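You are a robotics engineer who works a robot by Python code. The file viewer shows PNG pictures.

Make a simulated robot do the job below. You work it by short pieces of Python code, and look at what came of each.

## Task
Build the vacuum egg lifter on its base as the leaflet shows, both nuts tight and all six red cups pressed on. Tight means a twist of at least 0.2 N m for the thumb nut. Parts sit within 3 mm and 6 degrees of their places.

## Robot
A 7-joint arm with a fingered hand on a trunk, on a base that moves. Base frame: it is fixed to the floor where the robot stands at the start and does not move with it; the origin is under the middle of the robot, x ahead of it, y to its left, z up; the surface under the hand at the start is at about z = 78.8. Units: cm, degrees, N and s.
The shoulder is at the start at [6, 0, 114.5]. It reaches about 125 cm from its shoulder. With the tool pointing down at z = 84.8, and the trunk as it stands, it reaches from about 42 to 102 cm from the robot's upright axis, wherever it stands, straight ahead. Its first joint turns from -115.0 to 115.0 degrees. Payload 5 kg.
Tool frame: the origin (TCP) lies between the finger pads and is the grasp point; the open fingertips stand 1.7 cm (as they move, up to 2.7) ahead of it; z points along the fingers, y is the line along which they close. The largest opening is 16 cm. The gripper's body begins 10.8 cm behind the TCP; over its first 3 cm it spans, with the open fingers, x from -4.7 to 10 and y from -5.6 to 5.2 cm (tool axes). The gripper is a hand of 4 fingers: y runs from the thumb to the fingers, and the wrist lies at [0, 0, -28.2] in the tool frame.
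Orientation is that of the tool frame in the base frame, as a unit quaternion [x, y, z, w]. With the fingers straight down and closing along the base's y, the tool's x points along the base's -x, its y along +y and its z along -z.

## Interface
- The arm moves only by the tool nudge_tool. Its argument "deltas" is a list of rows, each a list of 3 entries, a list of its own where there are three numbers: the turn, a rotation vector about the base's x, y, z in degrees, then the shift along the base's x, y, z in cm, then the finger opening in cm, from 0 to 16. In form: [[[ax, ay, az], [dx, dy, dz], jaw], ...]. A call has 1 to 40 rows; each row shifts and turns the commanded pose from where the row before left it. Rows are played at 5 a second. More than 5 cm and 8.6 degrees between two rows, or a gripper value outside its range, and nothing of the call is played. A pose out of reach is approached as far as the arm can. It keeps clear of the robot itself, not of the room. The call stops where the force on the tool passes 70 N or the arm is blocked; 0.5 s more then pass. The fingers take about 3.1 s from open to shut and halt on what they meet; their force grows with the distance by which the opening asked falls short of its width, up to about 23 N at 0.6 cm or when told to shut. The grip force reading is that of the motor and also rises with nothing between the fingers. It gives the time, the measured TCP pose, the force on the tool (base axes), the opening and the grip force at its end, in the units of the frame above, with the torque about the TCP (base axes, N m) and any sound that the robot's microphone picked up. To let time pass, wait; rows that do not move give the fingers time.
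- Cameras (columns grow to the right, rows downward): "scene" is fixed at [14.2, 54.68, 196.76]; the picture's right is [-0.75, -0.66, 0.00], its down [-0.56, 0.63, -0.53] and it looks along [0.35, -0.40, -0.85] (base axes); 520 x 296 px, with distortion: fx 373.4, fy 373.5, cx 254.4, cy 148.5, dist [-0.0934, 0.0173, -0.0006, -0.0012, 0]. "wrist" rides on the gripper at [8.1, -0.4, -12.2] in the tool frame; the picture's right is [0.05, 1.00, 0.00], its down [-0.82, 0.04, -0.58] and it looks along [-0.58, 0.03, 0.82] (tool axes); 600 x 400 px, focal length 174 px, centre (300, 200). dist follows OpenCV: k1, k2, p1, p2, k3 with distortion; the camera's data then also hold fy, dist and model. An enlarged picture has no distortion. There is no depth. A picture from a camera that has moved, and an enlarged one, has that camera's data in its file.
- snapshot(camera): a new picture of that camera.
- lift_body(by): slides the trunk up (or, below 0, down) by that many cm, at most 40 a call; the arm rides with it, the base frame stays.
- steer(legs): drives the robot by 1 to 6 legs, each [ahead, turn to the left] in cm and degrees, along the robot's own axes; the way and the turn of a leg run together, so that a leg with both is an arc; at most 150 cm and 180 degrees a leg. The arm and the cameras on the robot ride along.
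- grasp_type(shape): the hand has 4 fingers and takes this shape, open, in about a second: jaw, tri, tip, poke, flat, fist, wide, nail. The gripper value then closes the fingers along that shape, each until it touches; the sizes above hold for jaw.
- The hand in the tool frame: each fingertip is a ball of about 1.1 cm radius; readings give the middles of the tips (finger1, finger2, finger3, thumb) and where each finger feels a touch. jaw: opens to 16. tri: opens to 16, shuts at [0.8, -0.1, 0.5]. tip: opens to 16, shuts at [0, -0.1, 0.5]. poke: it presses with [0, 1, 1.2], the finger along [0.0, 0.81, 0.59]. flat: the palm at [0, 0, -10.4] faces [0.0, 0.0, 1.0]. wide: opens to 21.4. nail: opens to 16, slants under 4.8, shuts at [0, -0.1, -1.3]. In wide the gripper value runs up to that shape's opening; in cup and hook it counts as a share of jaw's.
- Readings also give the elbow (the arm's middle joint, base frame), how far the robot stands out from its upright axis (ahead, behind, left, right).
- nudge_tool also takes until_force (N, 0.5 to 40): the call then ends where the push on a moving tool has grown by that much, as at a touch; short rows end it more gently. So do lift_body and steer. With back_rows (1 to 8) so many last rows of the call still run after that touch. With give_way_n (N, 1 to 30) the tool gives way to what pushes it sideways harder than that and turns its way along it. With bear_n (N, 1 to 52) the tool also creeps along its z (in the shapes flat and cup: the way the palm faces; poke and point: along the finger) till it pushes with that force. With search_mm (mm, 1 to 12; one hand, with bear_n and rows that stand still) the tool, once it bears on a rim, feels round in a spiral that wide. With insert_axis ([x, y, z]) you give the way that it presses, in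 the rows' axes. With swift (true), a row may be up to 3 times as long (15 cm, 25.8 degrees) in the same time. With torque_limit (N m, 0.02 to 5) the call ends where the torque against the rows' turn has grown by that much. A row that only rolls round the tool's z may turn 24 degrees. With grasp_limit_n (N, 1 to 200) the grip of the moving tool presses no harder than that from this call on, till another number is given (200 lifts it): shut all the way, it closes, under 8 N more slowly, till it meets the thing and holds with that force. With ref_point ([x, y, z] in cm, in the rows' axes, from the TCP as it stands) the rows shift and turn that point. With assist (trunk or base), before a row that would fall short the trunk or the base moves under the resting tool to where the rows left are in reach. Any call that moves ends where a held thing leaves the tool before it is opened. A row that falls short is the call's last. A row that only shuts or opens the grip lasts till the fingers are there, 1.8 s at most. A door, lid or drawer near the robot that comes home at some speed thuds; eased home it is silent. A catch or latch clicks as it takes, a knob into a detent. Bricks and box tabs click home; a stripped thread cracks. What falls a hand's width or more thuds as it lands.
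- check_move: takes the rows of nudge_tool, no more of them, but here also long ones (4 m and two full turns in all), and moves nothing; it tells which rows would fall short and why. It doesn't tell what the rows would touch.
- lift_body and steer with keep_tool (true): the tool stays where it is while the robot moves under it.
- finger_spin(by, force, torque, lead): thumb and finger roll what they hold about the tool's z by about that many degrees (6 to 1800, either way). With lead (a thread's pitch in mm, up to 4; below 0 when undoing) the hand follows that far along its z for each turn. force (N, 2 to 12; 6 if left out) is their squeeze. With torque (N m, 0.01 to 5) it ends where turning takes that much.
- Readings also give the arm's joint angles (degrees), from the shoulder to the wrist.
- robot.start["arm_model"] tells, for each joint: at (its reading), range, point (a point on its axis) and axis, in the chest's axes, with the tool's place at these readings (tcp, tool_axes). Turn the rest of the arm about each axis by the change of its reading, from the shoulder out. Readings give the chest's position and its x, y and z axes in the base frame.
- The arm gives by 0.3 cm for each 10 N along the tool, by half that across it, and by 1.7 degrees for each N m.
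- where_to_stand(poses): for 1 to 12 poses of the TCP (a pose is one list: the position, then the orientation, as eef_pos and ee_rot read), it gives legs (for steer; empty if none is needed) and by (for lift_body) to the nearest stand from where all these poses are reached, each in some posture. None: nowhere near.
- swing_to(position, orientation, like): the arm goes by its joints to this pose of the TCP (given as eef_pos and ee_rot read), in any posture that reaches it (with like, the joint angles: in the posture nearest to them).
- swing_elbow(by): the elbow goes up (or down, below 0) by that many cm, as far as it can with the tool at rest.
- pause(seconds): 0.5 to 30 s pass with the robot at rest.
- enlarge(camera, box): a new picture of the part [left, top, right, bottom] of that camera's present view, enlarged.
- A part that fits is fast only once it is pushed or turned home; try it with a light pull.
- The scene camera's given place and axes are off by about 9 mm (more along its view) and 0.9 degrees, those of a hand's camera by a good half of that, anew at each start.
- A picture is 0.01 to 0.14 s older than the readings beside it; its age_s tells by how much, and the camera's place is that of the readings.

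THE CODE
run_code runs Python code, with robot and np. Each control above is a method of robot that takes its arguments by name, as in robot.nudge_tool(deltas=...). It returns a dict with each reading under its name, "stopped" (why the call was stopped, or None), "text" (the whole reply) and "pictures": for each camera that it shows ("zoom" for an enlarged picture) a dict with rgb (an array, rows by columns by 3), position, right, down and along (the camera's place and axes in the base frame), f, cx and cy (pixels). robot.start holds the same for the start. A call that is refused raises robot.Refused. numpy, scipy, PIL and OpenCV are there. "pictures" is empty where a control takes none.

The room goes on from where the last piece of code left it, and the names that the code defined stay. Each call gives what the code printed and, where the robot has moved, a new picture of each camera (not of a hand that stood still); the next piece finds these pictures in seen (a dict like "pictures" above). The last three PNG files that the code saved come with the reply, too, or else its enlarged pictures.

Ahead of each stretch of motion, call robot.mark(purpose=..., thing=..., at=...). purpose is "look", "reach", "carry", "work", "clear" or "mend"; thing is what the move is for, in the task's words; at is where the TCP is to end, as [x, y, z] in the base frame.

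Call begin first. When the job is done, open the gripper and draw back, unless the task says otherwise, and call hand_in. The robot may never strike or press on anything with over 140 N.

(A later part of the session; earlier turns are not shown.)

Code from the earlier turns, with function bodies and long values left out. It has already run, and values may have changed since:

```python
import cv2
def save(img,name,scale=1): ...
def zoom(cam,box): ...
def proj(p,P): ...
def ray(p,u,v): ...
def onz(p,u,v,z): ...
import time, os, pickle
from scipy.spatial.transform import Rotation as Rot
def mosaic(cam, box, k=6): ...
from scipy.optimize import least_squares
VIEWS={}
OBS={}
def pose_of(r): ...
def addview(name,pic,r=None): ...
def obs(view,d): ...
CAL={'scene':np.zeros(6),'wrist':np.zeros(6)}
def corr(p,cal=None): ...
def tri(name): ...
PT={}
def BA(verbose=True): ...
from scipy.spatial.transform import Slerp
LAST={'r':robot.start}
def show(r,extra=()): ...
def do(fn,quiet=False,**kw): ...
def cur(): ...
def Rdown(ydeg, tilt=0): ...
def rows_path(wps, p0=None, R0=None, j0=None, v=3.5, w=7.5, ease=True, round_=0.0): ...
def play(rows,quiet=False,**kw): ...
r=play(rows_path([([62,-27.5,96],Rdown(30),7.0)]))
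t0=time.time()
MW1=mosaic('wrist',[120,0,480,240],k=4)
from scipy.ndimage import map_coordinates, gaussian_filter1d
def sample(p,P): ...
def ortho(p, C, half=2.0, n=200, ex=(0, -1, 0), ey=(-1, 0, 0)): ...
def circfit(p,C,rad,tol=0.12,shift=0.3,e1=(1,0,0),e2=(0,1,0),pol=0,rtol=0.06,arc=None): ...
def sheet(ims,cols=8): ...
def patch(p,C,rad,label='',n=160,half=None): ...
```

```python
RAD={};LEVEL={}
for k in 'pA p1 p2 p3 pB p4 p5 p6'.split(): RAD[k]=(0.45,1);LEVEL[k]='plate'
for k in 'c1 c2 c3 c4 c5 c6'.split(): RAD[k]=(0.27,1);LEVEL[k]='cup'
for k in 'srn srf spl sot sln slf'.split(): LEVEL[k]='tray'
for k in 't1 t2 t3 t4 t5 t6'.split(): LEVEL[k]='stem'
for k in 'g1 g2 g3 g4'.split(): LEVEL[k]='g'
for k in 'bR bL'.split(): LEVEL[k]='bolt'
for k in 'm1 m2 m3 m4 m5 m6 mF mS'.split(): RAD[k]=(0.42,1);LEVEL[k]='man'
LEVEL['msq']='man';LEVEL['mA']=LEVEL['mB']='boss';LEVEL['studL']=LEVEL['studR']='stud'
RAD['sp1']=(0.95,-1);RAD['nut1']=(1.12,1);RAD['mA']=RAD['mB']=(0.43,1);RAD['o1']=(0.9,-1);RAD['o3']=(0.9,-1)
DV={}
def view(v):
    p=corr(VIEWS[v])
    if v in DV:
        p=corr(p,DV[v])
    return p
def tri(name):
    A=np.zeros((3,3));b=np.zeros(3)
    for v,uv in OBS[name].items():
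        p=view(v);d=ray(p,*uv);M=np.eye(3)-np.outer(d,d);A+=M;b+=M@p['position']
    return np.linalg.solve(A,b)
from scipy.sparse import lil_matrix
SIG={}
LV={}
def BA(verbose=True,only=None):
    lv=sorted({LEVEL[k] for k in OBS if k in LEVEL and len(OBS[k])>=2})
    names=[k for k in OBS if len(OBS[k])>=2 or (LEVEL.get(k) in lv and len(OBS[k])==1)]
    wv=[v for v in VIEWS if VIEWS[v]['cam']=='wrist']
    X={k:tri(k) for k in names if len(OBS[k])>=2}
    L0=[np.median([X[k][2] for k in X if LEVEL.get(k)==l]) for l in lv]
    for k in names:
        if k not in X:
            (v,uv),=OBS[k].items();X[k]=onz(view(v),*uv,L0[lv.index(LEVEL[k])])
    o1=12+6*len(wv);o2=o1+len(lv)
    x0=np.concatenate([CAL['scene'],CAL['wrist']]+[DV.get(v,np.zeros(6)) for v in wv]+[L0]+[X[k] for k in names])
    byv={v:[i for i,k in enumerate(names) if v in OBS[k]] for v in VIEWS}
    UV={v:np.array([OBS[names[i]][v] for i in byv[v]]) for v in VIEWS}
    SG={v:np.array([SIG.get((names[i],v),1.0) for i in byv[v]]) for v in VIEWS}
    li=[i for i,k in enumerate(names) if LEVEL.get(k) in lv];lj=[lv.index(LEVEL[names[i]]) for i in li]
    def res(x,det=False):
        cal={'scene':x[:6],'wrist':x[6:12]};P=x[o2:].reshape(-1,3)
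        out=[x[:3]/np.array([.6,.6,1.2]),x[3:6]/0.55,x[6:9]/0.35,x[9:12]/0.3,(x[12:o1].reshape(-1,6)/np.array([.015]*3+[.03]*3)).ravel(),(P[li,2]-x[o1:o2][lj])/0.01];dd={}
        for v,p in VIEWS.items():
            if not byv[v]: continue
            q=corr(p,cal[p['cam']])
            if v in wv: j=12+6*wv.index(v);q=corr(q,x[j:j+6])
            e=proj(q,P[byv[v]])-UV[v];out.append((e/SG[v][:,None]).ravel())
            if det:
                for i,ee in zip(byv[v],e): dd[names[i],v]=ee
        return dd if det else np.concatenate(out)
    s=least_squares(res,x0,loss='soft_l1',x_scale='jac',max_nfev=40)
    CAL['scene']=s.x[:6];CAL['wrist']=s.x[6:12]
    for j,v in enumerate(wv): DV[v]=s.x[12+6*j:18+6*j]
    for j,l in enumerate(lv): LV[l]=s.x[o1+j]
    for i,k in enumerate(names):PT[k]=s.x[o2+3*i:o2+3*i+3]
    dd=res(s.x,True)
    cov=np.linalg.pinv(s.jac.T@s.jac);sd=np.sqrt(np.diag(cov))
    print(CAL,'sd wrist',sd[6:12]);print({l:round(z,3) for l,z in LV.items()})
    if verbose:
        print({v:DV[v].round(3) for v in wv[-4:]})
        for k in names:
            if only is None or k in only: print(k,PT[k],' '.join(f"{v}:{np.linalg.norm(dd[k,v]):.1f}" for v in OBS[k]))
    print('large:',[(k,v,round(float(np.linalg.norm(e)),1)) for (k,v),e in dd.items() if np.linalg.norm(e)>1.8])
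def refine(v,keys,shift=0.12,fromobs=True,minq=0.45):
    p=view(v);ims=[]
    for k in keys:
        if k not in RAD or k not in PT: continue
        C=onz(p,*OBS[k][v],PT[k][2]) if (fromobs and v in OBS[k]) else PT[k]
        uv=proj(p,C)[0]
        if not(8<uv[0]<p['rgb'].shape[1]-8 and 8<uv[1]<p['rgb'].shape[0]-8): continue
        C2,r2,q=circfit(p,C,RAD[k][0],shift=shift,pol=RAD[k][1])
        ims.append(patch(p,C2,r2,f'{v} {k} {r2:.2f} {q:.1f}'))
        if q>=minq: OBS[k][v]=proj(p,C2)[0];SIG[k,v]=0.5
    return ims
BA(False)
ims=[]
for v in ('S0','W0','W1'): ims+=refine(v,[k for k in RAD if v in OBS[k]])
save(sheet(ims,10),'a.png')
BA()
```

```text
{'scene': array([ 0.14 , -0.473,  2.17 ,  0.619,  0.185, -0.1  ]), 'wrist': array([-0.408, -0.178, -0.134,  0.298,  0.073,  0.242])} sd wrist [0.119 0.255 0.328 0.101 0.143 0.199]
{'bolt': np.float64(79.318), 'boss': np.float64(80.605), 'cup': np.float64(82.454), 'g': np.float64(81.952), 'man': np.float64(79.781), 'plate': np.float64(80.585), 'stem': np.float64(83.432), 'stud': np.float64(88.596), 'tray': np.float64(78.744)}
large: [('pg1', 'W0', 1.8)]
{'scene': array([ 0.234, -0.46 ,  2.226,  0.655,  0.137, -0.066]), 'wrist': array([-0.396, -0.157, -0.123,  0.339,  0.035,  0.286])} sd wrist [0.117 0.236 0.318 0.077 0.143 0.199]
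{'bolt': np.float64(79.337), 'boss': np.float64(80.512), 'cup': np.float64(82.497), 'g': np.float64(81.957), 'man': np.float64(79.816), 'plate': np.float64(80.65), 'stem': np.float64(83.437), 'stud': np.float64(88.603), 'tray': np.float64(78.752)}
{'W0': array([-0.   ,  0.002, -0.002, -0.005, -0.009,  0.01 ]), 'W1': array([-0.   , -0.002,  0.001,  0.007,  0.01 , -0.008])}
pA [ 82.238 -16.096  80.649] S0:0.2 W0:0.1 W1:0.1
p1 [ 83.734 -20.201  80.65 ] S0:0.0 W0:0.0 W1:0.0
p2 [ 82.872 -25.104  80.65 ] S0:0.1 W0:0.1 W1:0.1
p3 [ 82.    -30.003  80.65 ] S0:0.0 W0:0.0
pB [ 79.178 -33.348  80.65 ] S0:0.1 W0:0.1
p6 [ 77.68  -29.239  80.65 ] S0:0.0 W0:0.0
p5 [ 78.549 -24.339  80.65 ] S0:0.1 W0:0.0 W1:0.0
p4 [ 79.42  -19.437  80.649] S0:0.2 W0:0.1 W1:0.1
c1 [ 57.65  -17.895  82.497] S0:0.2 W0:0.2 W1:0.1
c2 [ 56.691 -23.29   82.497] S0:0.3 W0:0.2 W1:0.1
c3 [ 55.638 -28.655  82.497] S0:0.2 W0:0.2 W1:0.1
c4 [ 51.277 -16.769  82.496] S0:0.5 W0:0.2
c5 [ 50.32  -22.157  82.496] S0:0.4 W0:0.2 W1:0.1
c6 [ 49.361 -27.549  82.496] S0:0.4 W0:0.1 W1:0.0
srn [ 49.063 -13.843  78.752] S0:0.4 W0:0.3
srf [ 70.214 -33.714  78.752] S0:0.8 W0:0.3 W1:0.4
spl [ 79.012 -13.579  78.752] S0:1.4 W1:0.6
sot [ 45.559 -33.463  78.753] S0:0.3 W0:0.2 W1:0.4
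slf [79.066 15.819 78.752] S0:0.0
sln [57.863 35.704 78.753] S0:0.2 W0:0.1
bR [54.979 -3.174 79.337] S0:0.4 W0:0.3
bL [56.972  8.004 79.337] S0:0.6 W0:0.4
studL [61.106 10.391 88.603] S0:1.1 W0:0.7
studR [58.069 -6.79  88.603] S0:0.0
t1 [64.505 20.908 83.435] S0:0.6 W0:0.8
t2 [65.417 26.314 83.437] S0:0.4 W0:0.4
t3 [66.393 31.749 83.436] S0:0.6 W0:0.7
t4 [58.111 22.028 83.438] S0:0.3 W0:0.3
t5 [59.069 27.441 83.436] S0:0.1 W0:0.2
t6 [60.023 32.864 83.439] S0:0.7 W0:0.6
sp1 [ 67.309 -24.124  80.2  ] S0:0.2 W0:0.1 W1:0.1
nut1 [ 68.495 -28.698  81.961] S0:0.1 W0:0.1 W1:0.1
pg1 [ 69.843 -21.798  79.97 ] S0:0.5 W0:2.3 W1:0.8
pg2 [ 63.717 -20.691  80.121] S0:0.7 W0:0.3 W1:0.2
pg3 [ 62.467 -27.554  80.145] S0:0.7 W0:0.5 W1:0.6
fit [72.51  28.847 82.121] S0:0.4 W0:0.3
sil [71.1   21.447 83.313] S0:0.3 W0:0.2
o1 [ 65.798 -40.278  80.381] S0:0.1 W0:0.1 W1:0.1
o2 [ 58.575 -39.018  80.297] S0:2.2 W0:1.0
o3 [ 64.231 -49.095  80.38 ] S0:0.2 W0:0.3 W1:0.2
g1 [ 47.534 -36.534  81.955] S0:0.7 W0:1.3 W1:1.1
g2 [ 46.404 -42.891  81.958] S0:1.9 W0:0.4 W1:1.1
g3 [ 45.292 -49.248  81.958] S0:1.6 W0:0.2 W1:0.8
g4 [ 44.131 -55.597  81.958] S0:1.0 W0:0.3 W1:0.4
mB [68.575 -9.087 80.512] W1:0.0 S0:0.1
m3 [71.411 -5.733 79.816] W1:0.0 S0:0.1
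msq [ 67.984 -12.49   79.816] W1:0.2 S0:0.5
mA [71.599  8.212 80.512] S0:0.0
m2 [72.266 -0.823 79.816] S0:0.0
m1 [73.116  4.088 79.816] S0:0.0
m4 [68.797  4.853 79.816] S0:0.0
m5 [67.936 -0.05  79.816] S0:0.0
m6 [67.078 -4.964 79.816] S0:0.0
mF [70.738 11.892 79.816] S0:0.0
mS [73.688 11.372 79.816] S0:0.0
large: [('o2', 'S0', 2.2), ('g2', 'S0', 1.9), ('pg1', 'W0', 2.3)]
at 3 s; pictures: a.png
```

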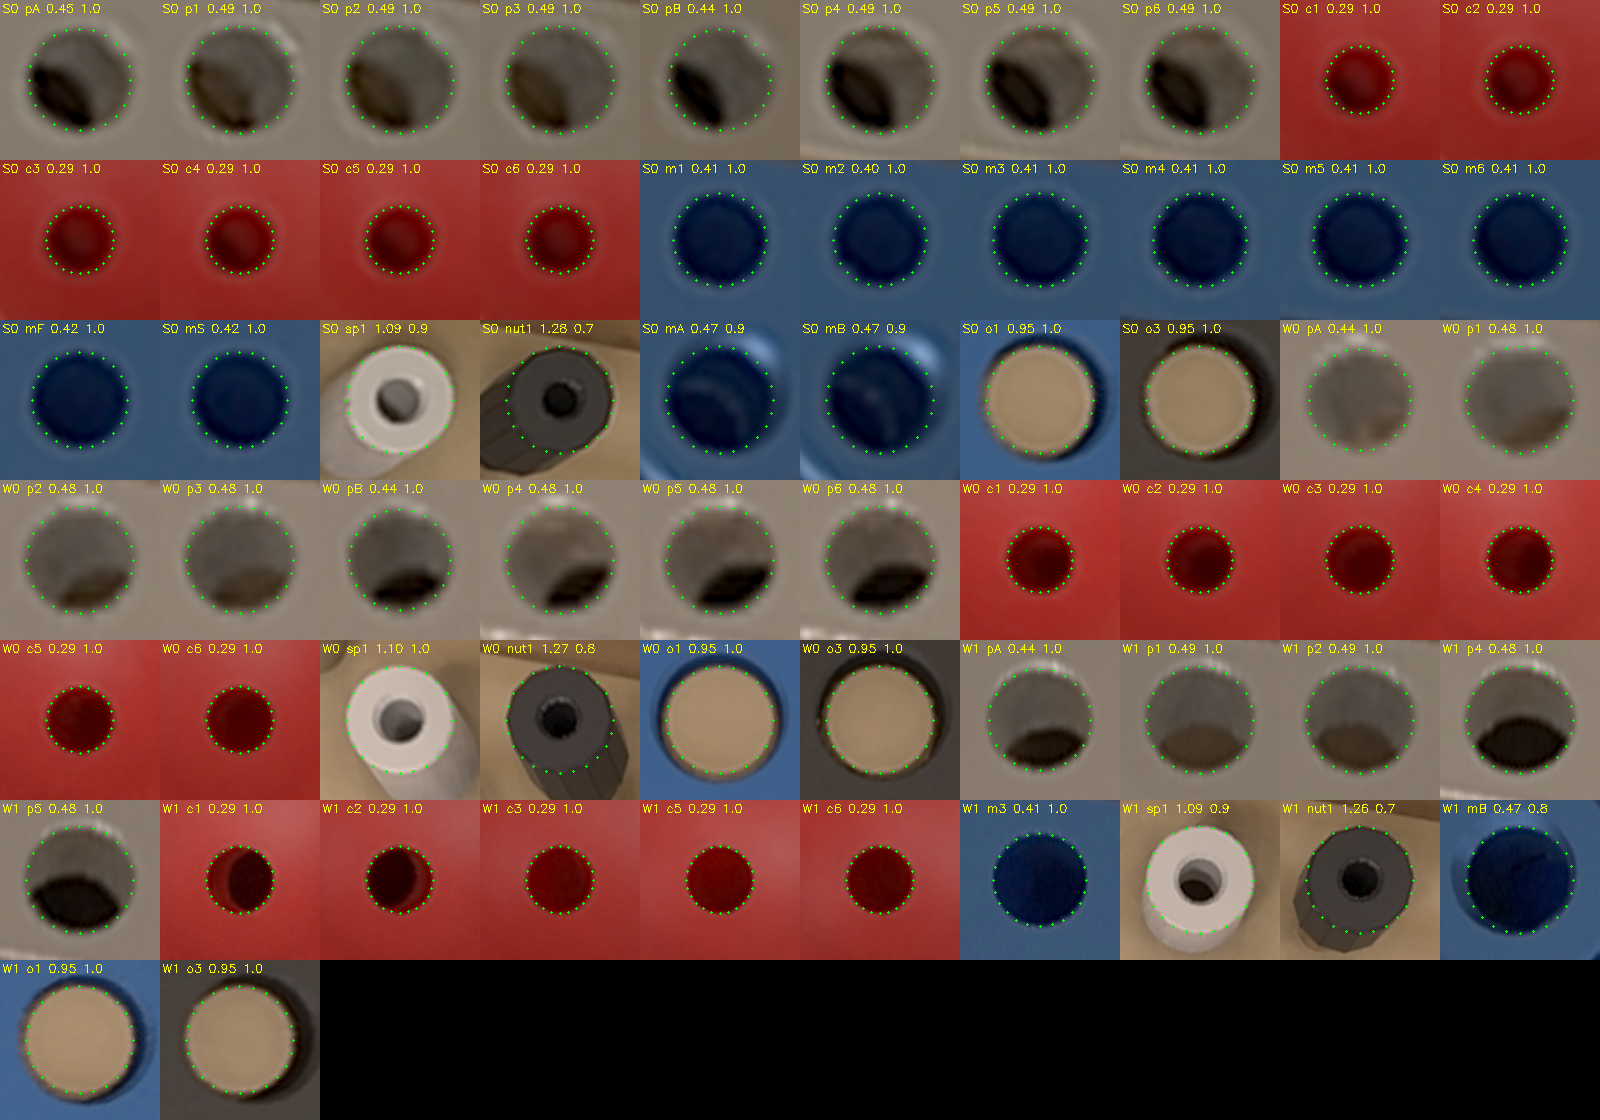

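```python
def Rhand(ydeg,tilt=0,roll=0):
    # roll>0 lifts the finger side
    return Rdown(ydeg,tilt)@Rot.from_euler('x',-roll,degrees=True).as_matrix()
print(Rhand(-15,0,3.5)[:,1])
def wshot(name,r=None,box=[120,0,480,240],k=4,keys=None,shift=0.25):
    r=r or LAST['r']
    M=mosaic('wrist',box,k=k);addview(name,M,r);return view(name)
def tips(r=None):
    r=r or LAST['r'];p,R=pose_of(r);return p+np.array(r['fingertips'])@R.T
Rg=Rhand(-15,0,3.5)
r=play(rows_path([([67.3,-24.1,85.5],Rg,3.4)]))
p=wshot('W2',box=[140,0,460,270],k=5);print(tips())
save(p['rgb'],'a.png',0.9)
```

```text
[ 0.964 -0.258  0.061]
t: 5.5
eef_pos: [67.39, -24.05, 85.42]
ee_rot: [0.792, 0.61, 0.019, 0.023]
wrist_force: [-0.8, -0.5, 0.5]
torque: [0.03, -0.02, -0.01]
width: 3.23
gripper_force: 0.0
shape: tip
fingertips: [[2.92, 12.35, -1.28], [0.0, 2.27, 0.54], [-2.99, 12.25, -1.29], [-0.04, -2.86, 0.32]]
joint angles: [22.1, 40.1, 0.6, 106.9, 0.2, 29.5, -7.0]
elbow: [38.54, -13.18, 149.82]
joints allow a turn about the tool's z of: [230.0, -220.0]
trunk travel left (down, up): [-50.0, 49.0]
robot x, y, heading: [-0.09, 0.06, 0.2]
stands out: [81.6, 31.0, 35.0, 35.0]
chest position: [-0.01, 0.01, 114.45]
chest axes: [[1.0, 0.0, -0.0001], [0.0, 1.0, 0.0001], [0.0001, -0.0001, 1.0]]
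[[ 79.98  -24.358  87.44 ]
 [ 69.612 -24.636  85.016]
 [ 78.374 -30.047  87.432]
 [ 64.638 -23.364  84.93 ]]
at 6 s; pictures: scene, wrist, a.png
```

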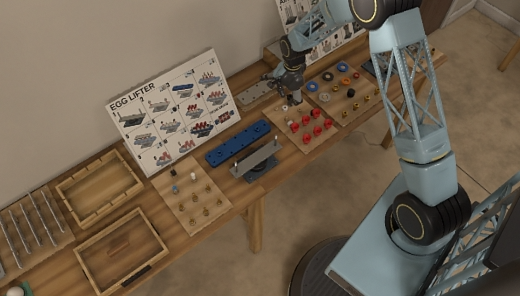

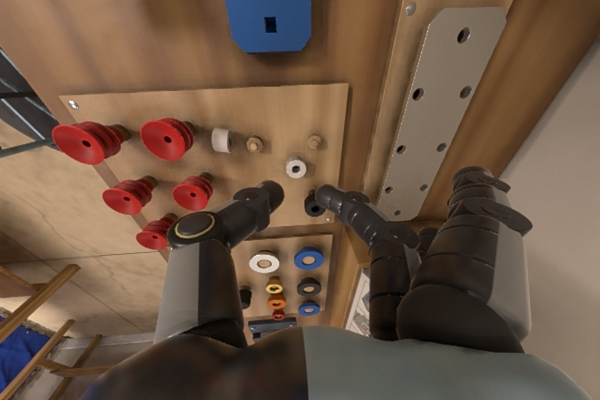

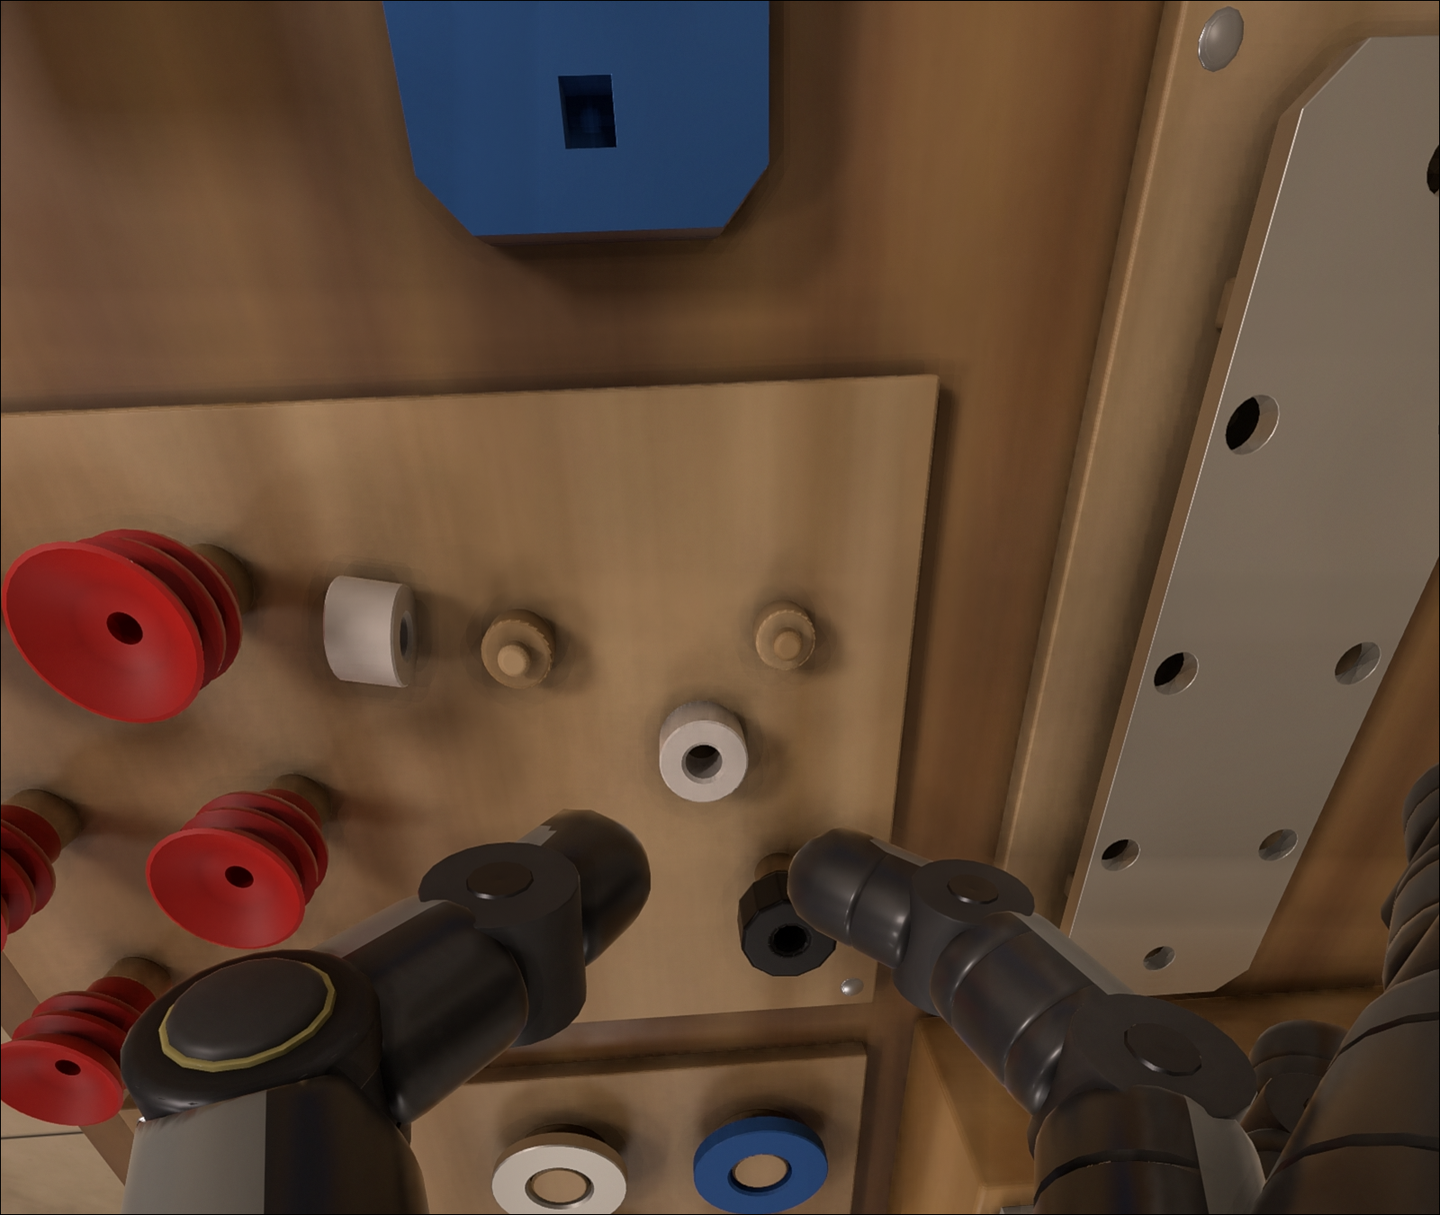

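```python
RAD['sp1']=(1.09,-1);RAD['nut1']=(1.27,1);RAD['o1']=RAD['o3']=RAD['o2']=(0.95,-1)
for k in 'p1 p2 p3 p4 p5 p6'.split(): RAD[k]=(0.485,1)
for k in 'c1 c2 c3 c4 c5 c6'.split(): RAD[k]=(0.29,1)
for k in ['g1','g2','g3','g4','pg1']:
    for v in OBS[k]: SIG[k,v]=2.5
ims=refine('W2','p1 p2 p4 p5 p6 pB c1 c2 c3 sp1 o1 o2'.split(),shift=0.3)
ims+=refine('S0',['o2'])+refine('W0',['o2'])
obs('W2',dict(msq=(588/.9,111/.9),spl=(1221/.9,39/.9),srf=(852/.9,987/.9),pg2=(513/.9,659/.9)))
save(sheet(ims,8),'a.png')
BA(only='pA pB p1 p2 p4 p5 sp1 nut1 c1 c2 c3 msq spl srf pg2 mA mB studL studR'.split())
print(np.linalg.norm(PT['pA']-PT['pB']),np.linalg.norm(PT['p1']-PT['p3']),np.linalg.norm(PT['p1']-PT['p4']))
def draw_sphere(im,p,C,rad,col=(0,255,0)):
    d=C-p['position'];L=np.linalg.norm(d);d/=L;a=np.cross(d,[0.3,0.2,1]);a/=np.linalg.norm(a);b=np.cross(d,a)
    th=np.linspace(0,2*np.pi,48,endpoint=False)[:,None];r2=rad*np.sqrt(1-(rad/L)**2)
    for uv in proj(p,C-d*rad**2/L+r2*(np.cos(th)*a+np.sin(th)*b)): cv2.circle(im,(int(uv[0]),int(uv[1])),1,col,-1)
def draw_circle(im,p,C,rad,n=(0,0,1),col=(0,255,0),N=40):
    n=np.array(n,float);n/=np.linalg.norm(n);a=np.cross(n,[0.31,0.57,0.2]);a/=np.linalg.norm(a);b=np.cross(n,a)
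    th=np.linspace(0,2*np.pi,N,endpoint=False)[:,None]
    for uv in proj(p,np.array(C)+rad*(np.cos(th)*a+np.sin(th)*b)): cv2.circle(im,(int(uv[0]),int(uv[1])),1,col,-1)
def bright(im,g=0.7): return np.clip(255*(im/255.)**g,0,255).astype(np.uint8)
p=view('W2');im=bright(p['rgb'])
for t in tips(): draw_sphere(im,p,t,1.1)
save(im[750:1150,500:1100],'b.png',2)
```

```text
{'scene': array([ 0.095, -0.111,  1.963,  0.556,  0.08 , -0.019]), 'wrist': array([-0.145, -0.655,  0.224,  0.293,  0.011,  0.353])} sd wrist [0.104 0.277 0.403 0.097 0.138 0.191]
{'bolt': np.float64(78.688), 'boss': np.float64(79.867), 'cup': np.float64(81.849), 'g': np.float64(81.3), 'man': np.float64(79.167), 'plate': np.float64(79.982), 'stem': np.float64(82.817), 'stud': np.float64(88.003), 'tray': np.float64(78.116)}
{'W0': array([ 0.002,  0.019,  0.002, -0.078,  0.002,  0.02 ]), 'W1': array([-0.097, -0.019, -0.054,  0.132, -0.001, -0.029]), 'W2': array([ 0.023, -0.001,  0.025,  0.001, -0.001,  0.007])}
pA [ 82.331 -15.77   79.982] S0:0.2 W0:0.5 W1:0.3
p1 [ 83.828 -19.894  79.983] S0:0.1 W0:0.5 W1:0.3
p2 [ 83.098 -24.947  79.986] S0:2.2 W0:3.3 W1:3.4 W2:23.0
pB [ 79.273 -33.094  79.984] S0:0.4 W0:0.4 W2:0.3
p5 [ 78.628 -24.019  79.979] S0:0.4 W0:0.3 W1:0.9 W2:0.8
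p4 [ 79.524 -19.072  79.979] S0:0.7 W0:0.6 W1:1.9 W2:1.3
c1 [ 57.628 -17.565  81.849] S0:0.3 W0:0.1 W1:0.3 W2:0.2
c2 [ 56.647 -22.967  81.851] S0:0.2 W0:0.2 W1:0.6 W2:0.5
c3 [ 55.604 -28.389  81.849] S0:0.4 W0:1.0 W1:0.7 W2:28.8
srf [ 70.164 -33.451  78.118] S0:1.2 W0:0.5 W1:1.1 W2:1.3
spl [ 78.948 -13.347  78.117] S0:3.4 W1:3.7 W2:0.5
studL [61.114 10.819 88.003] S0:1.3 W0:0.8
studR [58.056 -6.433 88.003] S0:0.0
sp1 [ 67.281 -23.806  79.586] S0:0.3 W0:0.7 W1:0.6 W2:0.8
nut1 [ 68.502 -28.411  81.31 ] S0:0.1 W0:0.1 W1:0.1
pg2 [ 63.686 -20.364  79.507] S0:1.1 W0:0.5 W1:0.6 W2:0.6
mB [68.606 -8.725 79.867] W1:0.0 S0:0.0
msq [ 67.99  -12.214  79.167] W1:3.0 S0:1.1 W2:0.8
mA [71.669  8.641 79.867] S0:0.0
large: [('p2', 'S0', 2.2), ('spl', 'S0', 3.4), ('g2', 'S0', 2.0), ('p2', 'W0', 3.3), ('pg1', 'W0', 1.9), ('p2', 'W1', 3.4), ('p4', 'W1', 1.9), ('spl', 'W1', 3.7), ('msq', 'W1', 3.0), ('p2', 'W2', 23.0), ('c3', 'W2', 28.8), ('o1', 'W2', 2.6)]
17.59187627290247 9.98519909248466 4.3824005113918805
at 6 s; pictures: a.png, b.png
```

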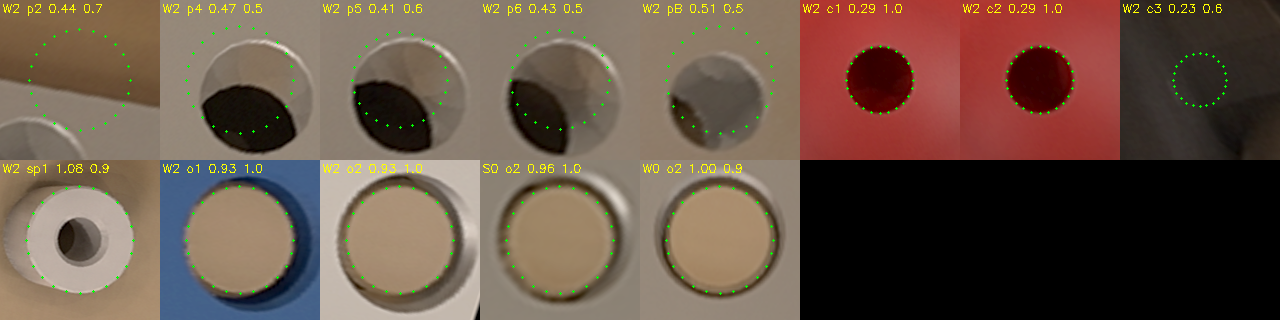

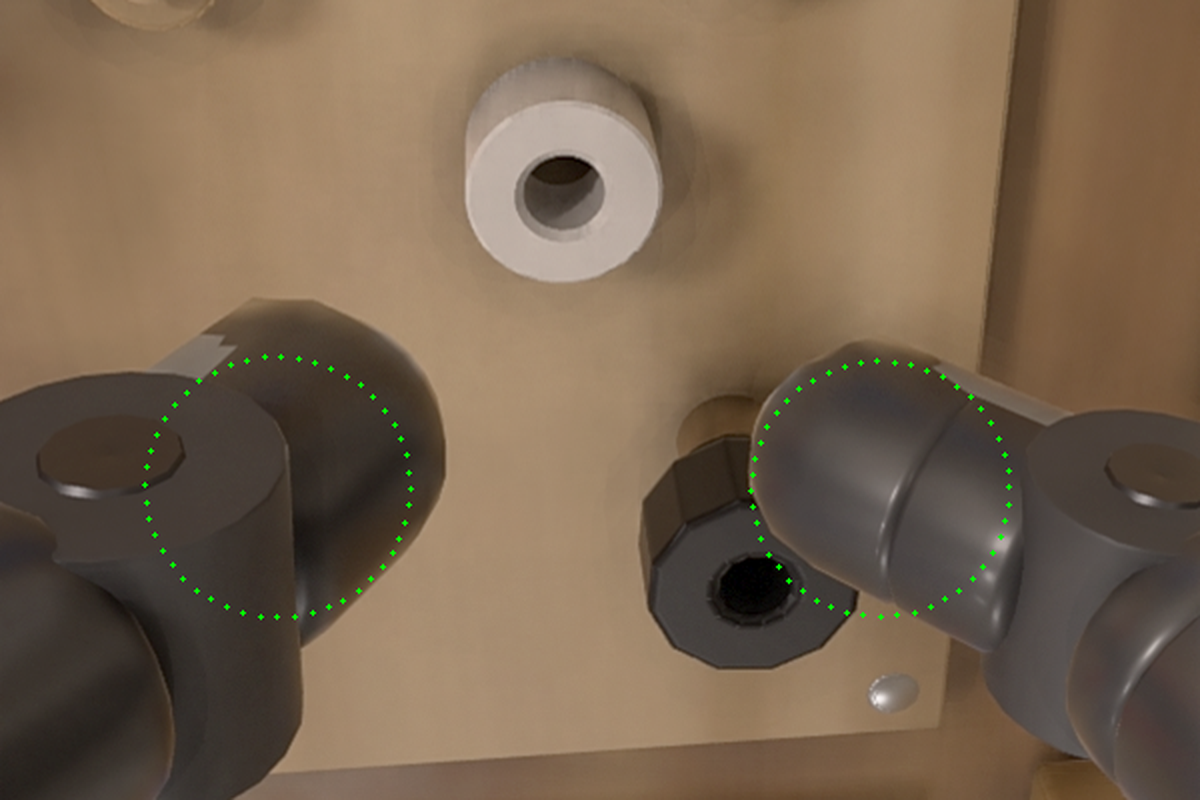

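```python
for k in OBS: OBS[k].pop('W2',None)
d=dict(p4=(1252,424),p5=(1176,672),p6=(1120,854),pB=(1159,957),p2=(1357,663),p3=(1277,845),c1=(124,628),c2=(238,877),c3=(68,1068),sp1=(703,761),o1=(760,1171),o2=(560,1185),msq=(588,111),spl=(1221,39),srf=(852,987),pg2=(513,659),nut1=(789,939))
obs('W2',{k:np.array(v)/.9 for k,v in d.items()})
for k in d: SIG[k,'W2']=1.5
RAD['o2']=(0.95,-1)
ims=refine('W2','p2 p3 p4 p5 p6 pB c1 c2 c3 sp1 o1'.split(),shift=0.08)
for v in OBS['o2']: SIG['o2',v]=2
for v in OBS['spl']: SIG['spl',v]=2
save(sheet(ims,8),'a.png')
BA(only='pA pB p1 p2 p4 p5 sp1 nut1 c1 c2 c3 msq spl srf pg2 mA mB studL studR o1'.split())
print(np.linalg.norm(PT['pA']-PT['pB']),np.linalg.norm(PT['p1']-PT['p3']),np.linalg.norm(PT['p1']-PT['p4']))
for v in ('W0','W1','W2'):
    p=VIEWS[v];Rc=np.stack([p['right'],p['down'],p['along']],1)
    print(v,(p['position']-p['tcp'])@p['Rt'],(p['Rt'].T@Rc).ravel())
```

```text
{'scene': array([ 0.083, -0.001,  1.673,  0.551,  0.09 , -0.072]), 'wrist': array([-0.214, -0.639,  0.148,  0.472,  0.064,  0.283])} sd wrist [0.097 0.249 0.356 0.09  0.132 0.182]
{'bolt': np.float64(78.626), 'boss': np.float64(79.82), 'cup': np.float64(81.795), 'g': np.float64(81.232), 'man': np.float64(79.118), 'plate': np.float64(79.908), 'stem': np.float64(82.765), 'stud': np.float64(87.958), 'tray': np.float64(78.036)}
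{'W0': array([ 0.003,  0.019, -0.001, -0.163, -0.008,  0.048]), 'W1': array([-0.073, -0.024, -0.006,  0.048, -0.031, -0.011]), 'W2': array([ 0.018,  0.   ,  0.008,  0.007,  0.222, -0.015])}
pA [ 82.318 -15.719  79.908] S0:0.1 W0:0.1 W1:0.0
p1 [ 83.819 -19.854  79.908] S0:0.0 W0:0.1 W1:0.1
p2 [ 82.945 -24.793  79.909] S0:0.1 W0:0.2 W1:0.1 W2:0.1
pB [ 79.225 -33.087  79.908] S0:0.0 W0:0.1 W2:0.0
p5 [ 78.6   -24.02   79.908] S0:0.1 W0:0.0 W1:0.1 W2:0.1
p4 [ 79.479 -19.087  79.908] S0:0.2 W0:0.1 W1:0.1 W2:0.1
c1 [ 57.557 -17.535  81.793] S0:0.4 W0:0.2 W1:0.1 W2:0.1
c2 [ 56.591 -22.966  81.79 ] S0:0.3 W0:0.1 W1:0.2 W2:0.3
c3 [ 55.5   -28.379  81.814] S0:0.4 W0:0.3 W1:1.0 W2:273.9
srf [ 70.198 -33.457  78.036] S0:0.4 W0:0.7 W1:0.9 W2:0.9
spl [ 79.053 -13.182  78.036] S0:1.3 W1:0.7 W2:0.0
studL [61.03  10.915 87.958] S0:1.3 W0:0.8
studR [57.979 -6.379 87.958] S0:0.0
sp1 [ 67.284 -23.801  79.451] S0:0.3 W0:0.0 W1:0.1 W2:0.1
nut1 [ 68.47  -28.409  81.231] S0:0.1 W0:0.1 W1:0.2 W2:0.9
pg2 [ 63.656 -20.339  79.388] S0:0.9 W0:0.3 W1:0.4 W2:0.8
o1 [ 65.768 -40.07   79.602] S0:0.2 W0:0.2 W1:0.2 W2:0.1
mB [68.553 -8.662 79.82 ] W1:0.1 S0:0.2
msq [ 67.964 -12.097  79.118] W1:0.6 S0:0.2 W2:0.5
mA [71.592  8.745 79.82 ] S0:0.0
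large: [('g2', 'S0', 2.1), ('pg1', 'W0', 2.1), ('c3', 'W2', 273.9)]
17.64082743425947 10.024105699098904 4.406689206104798
W0 [  8.14   -0.584 -12.159] [ 0.052 -0.815 -0.577  0.999  0.041  0.033 -0.003 -0.578  0.816]
W1 [  7.994  -0.254 -12.354] [ 0.052 -0.814 -0.578  0.999  0.043  0.03  -0.    -0.579  0.816]
W2 [  8.019  -0.442 -12.392] [ 0.05  -0.816 -0.576  0.999  0.04   0.03  -0.001 -0.577  0.817]
at 6 s; pictures: a.png
```

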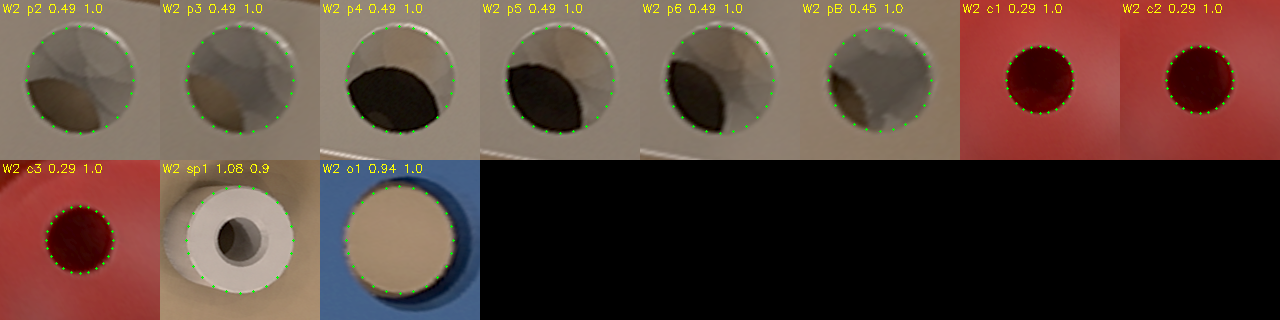

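```python
OBS['c6']['W2']=OBS['c3'].pop('W2');SIG['c6','W2']=0.5
MOUNTS=[]
def logmount(p,tcp,Rt):
    Rc=np.stack([p['right'],p['down'],p['along']],1)
    MOUNTS.append(((p['position']-tcp)@Rt,Rt.T@Rc))
for v in ('W0','W1','W2'): logmount(VIEWS[v],VIEWS[v]['tcp'],VIEWS[v]['Rt'])
def nominal():
    t=np.mean([m[0] for m in MOUNTS]+[np.array([8.1,-.4,-12.2])]*6,0)
    return t,Rot.from_matrix(np.array([m[1] for m in MOUNTS])).mean().as_matrix()
def fuse(p):
    # mean of the camera's own reading and that from the TCP reading
    t,Rm=nominal();q=dict(p)
    Rc=np.stack([p['right'],p['down'],p['along']],1)
    q['position']=0.5*(p['position']+p['tcp']+p['Rt']@t)
    q['right'],q['down'],q['along']=Rot.from_matrix(np.array([Rc,p['Rt']@Rm])).mean().as_matrix().T
    return q
def base_view(v):
    p=VIEWS[v];return fuse(p) if p['cam']=='wrist' else p
def view(v):
    p=corr(base_view(v))
    if v in DV: p=corr(p,DV[v])
    return p
def mount():
    t,Rm=nominal();c=CAL['wrist'];return t+Rm@c[:3],Rm@Rot.from_rotvec(np.radians(c[3:])).as_matrix()
def toolpose(v):
    p=view(v);t,Rm=mount();Rt=np.stack([p['right'],p['down'],p['along']],1)@Rm.T
    return p['position']-Rt@t,Rt
DIST=[('pA','pB',17.6),('p1','p3',10.0),('p4','p6',10.0),('p1','p4',4.4),('mA','mB',17.6),('m1','m3',10.),('studL','studR',17.6)]
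ZFIX={}
def BA(verbose=True,only=None):
    lv=sorted({LEVEL[k] for k in OBS if k in LEVEL and len(OBS[k])>=2})
    names=[k for k in OBS if len(OBS[k])>=2 or (LEVEL.get(k) in lv and len(OBS[k])==1)]
    BV={v:base_view(v) for v in VIEWS if any(v in OBS[k] for k in names)}
    wv=[v for v in BV if VIEWS[v]['cam']=='wrist']
    X={k:(PT[k] if k in PT else tri(k)) for k in names if len(OBS[k])>=2}
    L0=[np.median([X[k][2] for k in X if LEVEL.get(k)==l]) for l in lv]
    for k in names:
        if k not in X:
            (v,uv),=OBS[k].items();X[k]=onz(view(v),*uv,L0[lv.index(LEVEL[k])])
    o1=12+6*len(wv);o2=o1+len(lv)
    x0=np.concatenate([CAL['scene'],CAL['wrist']]+[DV.get(v,np.zeros(6)) for v in wv]+[L0]+[X[k] for k in names])
    byv={v:[i for i,k in enumerate(names) if v in OBS[k]] for v in BV}
    UV={v:np.array([OBS[names[i]][v] for i in byv[v]]) for v in BV}
    SG={v:np.array([SIG.get((names[i],v),1.0) for i in byv[v]]) for v in BV}
    li=[i for i,k in enumerate(names) if LEVEL.get(k) in lv];lj=[lv.index(LEVEL[names[i]]) for i in li]
    ds=[(names.index(a),names.index(b),d) for a,b,d in DIST if a in names and b in names]
    def res(x,det=False):
        cal={'scene':x[:6],'wrist':x[6:12]};P=x[o2:].reshape(-1,3)
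        out=[x[:3]/np.array([.6,.6,1.2]),x[3:6]/0.55,x[6:9]/0.35,x[9:12]/0.3,(x[12:o1].reshape(-1,6)/np.array([.06]*3+[.09]*3)).ravel(),(P[li,2]-x[o1:o2][lj])/0.01,
             [(np.linalg.norm(P[a]-P[b])-d)/0.015 for a,b,d in ds],[(x[o1+lv.index(l)]-z)/s_ for l,(z,s_) in ZFIX.items() if l in lv]];dd={}
        for v,p in BV.items():
            q=corr(p,cal[p['cam']])
            if v in wv: j=12+6*wv.index(v);q=corr(q,x[j:j+6])
            e=proj(q,P[byv[v]])-UV[v];out.append((e/SG[v][:,None]).ravel())
            if det:
                for i,ee in zip(byv[v],e): dd[names[i],v]=ee
        return dd if det else np.concatenate(out)
    s=least_squares(res,x0,loss='soft_l1',f_scale=2.0,x_scale='jac',max_nfev=40)
    CAL['scene']=s.x[:6];CAL['wrist']=s.x[6:12]
    for j,v in enumerate(wv): DV[v]=s.x[12+6*j:18+6*j]
    for j,l in enumerate(lv): LV[l]=s.x[o1+j]
    for i,k in enumerate(names):PT[k]=s.x[o2+3*i:o2+3*i+3]
    dd=res(s.x,True)
    cov=np.linalg.pinv(s.jac.T@s.jac);t,Rm=nominal()
    print(CAL,'mount',mount()[0],'sd',np.sqrt(np.diag(Rm@cov[6:9,6:9]@Rm.T)));print({l:round(float(z),3) for l,z in LV.items()})
    if verbose:
        print({v:DV[v].round(3) for v in wv[-4:]})
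        for k in names:
            if only is None or k in only: print(k,PT[k],' '.join(f"{v}:{np.linalg.norm(dd[k,v]):.1f}" for v in list(OBS[k])[-6:]))
    print('large:',[(k,v,round(float(np.linalg.norm(e)),1)) for (k,v),e in dd.items() if np.linalg.norm(e)>2.5*SIG.get((k,v),1)])
BA(only='pA pB sp1 nut1 c1 c2 c3 msq pg2 mA mB studL studR'.split())
for v in ('W0','W1','W2'): print(v,toolpose(v)[0],VIEWS[v]['tcp'])
tp,Rt=toolpose('W2');ft=np.array(LAST['r']['fingertips']);print(tp+Rt@(ft[1]+ft[3])/2)
```

```text
{'scene': array([ 0.051, -0.18 ,  1.62 ,  0.595,  0.132, -0.094]), 'wrist': array([-0.221, -0.312, -0.253,  0.416,  0.077,  0.256])} mount [  8.472  -0.65  -12.26 ] sd [0.067 0.099 0.362]
{'bolt': 79.149, 'boss': 80.31, 'cup': 82.317, 'g': 81.75, 'man': 79.623, 'plate': 80.419, 'stem': 83.255, 'stud': 88.43, 'tray': 78.555}
{'W0': array([-0.009,  0.005,  0.028, -0.007, -0.021,  0.049]), 'W1': array([-0.018, -0.047, -0.008,  0.014, -0.066, -0.02 ]), 'W2': array([ 0.021,  0.031, -0.026,  0.024,  0.104, -0.007])}
pA [ 82.234 -15.746  80.419] S0:0.1 W0:0.1 W1:0.1
pB [ 79.156 -33.077  80.419] S0:0.0 W0:0.1 W2:0.1
c1 [ 57.528 -17.552  82.316] S0:0.3 W0:0.1 W1:0.1 W2:0.1
c2 [ 56.563 -22.972  82.317] S0:0.2 W0:0.1 W1:0.1 W2:0.0
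c3 [ 55.505 -28.36   82.317] S0:0.1 W0:0.1 W1:0.1
studL [61.009 10.869 88.431] S0:1.3 W0:0.6
studR [57.962 -6.463 88.43 ] S0:0.6
sp1 [ 67.236 -23.807  79.975] S0:0.2 W0:0.0 W1:0.0 W2:0.1
nut1 [ 68.419 -28.404  81.753] S0:0.1 W0:0.0 W1:0.1 W2:0.7
pg2 [ 63.615 -20.352  79.915] S0:0.9 W0:0.2 W1:0.4 W2:0.7
mB [68.505 -8.696 80.31 ] W1:0.1 S0:0.3
msq [ 67.915 -12.126  79.622] W1:0.6 S0:0.3 W2:0.5
mA [71.533  8.645 80.31 ] S0:0.2
large: []
W0 [ 48.883 -41.138 109.223] [ 48.89 -41.05 109.28]
W1 [ 61.955 -27.559  95.942] [ 61.92 -27.57  95.9 ]
W2 [ 67.398 -24.082  85.532] [ 67.39 -24.05  85.42]
[ 67.134 -24.032  85.085]
at 6 s; pictures: none, as the robot has not moved
```

```python
_do=do
def do(fn,quiet=False,**kw):
    r=getattr(robot,fn)(**kw);LAST['r']=r
    if 'wrist' in r.get('pictures',{}):
        logmount(r['pictures']['wrist'],*pose_of(r))
    if quiet==False:
        skip=('trunk travel','robot x','stands out','chest ','elbow','shape','joints allow')
        print(' | '.join(l for l in r['text'].split('\n') if not l.startswith(skip)))
    elif r.get('stopped'): print('STOPPED:',r['stopped'])
    return r
def rel(d,jaw=None,v=3.0,rot=None,**kw):
    p,R=cur();R2=R if rot is None else Rot.from_rotvec(np.radians(rot)).as_matrix()@R
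    return rows_path([(p+np.array(d,float),R2,jaw)],v=v,**kw)
def steps(d,n,jaw=None):
    j=LAST['jaw'] if jaw is None else jaw
    return [[[0,0,0],[float(a)/n for a in d],j] for _ in range(n)]
r=play(rel([0.08,0.22,-4.3],3.8,v=2.0))
r=play(steps([0,0,-2.0],14),until_force=2.0)
print(tips())
```

```text
t: 6.7 | eef_pos: [67.3, -23.81, 81.09] | ee_rot: [0.792, 0.609, 0.019, 0.022] | wrist_force: [0.2, -0.3, -0.7] | torque: [-0.01, 0.02, 0.02] | width: 3.82 | gripper_force: 0.0 | fingertips: [[3.01, 12.45, -1.48], [0.0, 2.86, 0.53], [-2.91, 12.47, -1.49], [0.02, -3.21, 0.48]] | joint angles: [21.8, 44.1, 0.5, 106.6, 0.3, 25.9, -6.8]
t: 8.1 | eef_pos: [67.49, -23.71, 80.81] | ee_rot: [0.792, 0.61, 0.019, 0.023] | wrist_force: [0.6, -0.1, 1.0] | torque: [-0.02, 0.03, 0.01] | width: 3.84 | gripper_force: 0.1 | fingertips: [[3.01, 12.45, -1.48], [0.0, 2.86, 0.53], [-2.91, 12.47, -1.49], [0.02, -3.21, 0.48]] | touch: [-, -, -, [-0.28, -3.56, 1.78]] | joint angles: [21.8, 44.4, 0.5, 106.6, 0.3, 25.7, -6.8] | stopped in row 4: the force on the tool changed by as much as was asked; the commanded pose now lies on the row's line, as far along as the tool got
[[ 80.188 -23.954  83.035]
 [ 70.281 -24.446  80.451]
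 [ 78.696 -29.683  83.035]
 [ 64.425 -22.879  80.14 ]]
at 8 s; pictures: scene, wrist
```

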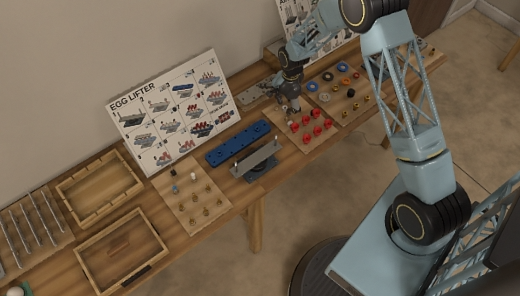

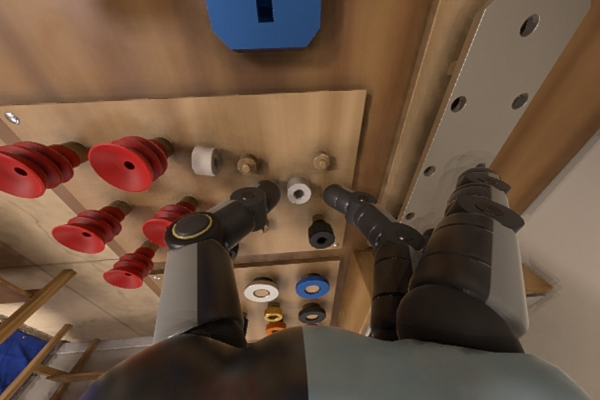

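```python
ZFIX['tray']=(78.86,0.06)
p=wshot('W3',box=[200,130,400,260],k=6)
def seed(v,keys,shift=0.3,minq=0.6):
    for k in keys: OBS[k].pop(v,None)
    return refine(v,keys,shift=shift,fromobs=False,minq=minq)
im=bright(p['rgb'])
for t in tips(): draw_sphere(im,p,t,1.1)
save(im,'a.png',1.3)
BA(only=['sp1','studL','studR'])
zs=mosaic('scene',[262,70,348,119]);save(zs['rgb'],'b.png',2.5)
```

```text
{'scene': array([ 0.058, -0.307,  1.374,  0.603,  0.13 , -0.099]), 'wrist': array([-0.217, -0.15 , -0.496,  0.413,  0.082,  0.251])} mount [  8.481  -0.648 -12.551] sd [0.066 0.099 0.083]
{'bolt': 79.445, 'boss': 80.606, 'cup': 82.612, 'g': 82.046, 'man': 79.918, 'plate': 80.716, 'stem': 83.552, 'stud': 88.725, 'tray': 78.853}
{'W0': array([-0.007,  0.007,  0.028, -0.006, -0.021,  0.048]), 'W1': array([-0.023, -0.047, -0.012,  0.014, -0.068, -0.021]), 'W2': array([ 0.024,  0.033, -0.028,  0.023,  0.107, -0.004])}
studL [60.996 10.878 88.726] S0:1.3 W0:0.6
studR [57.951 -6.455 88.725] S0:0.6
sp1 [ 67.228 -23.798  80.271] S0:0.2 W0:0.0 W1:0.0 W2:0.1
large: []
at 8 s; pictures: a.png, b.png
```

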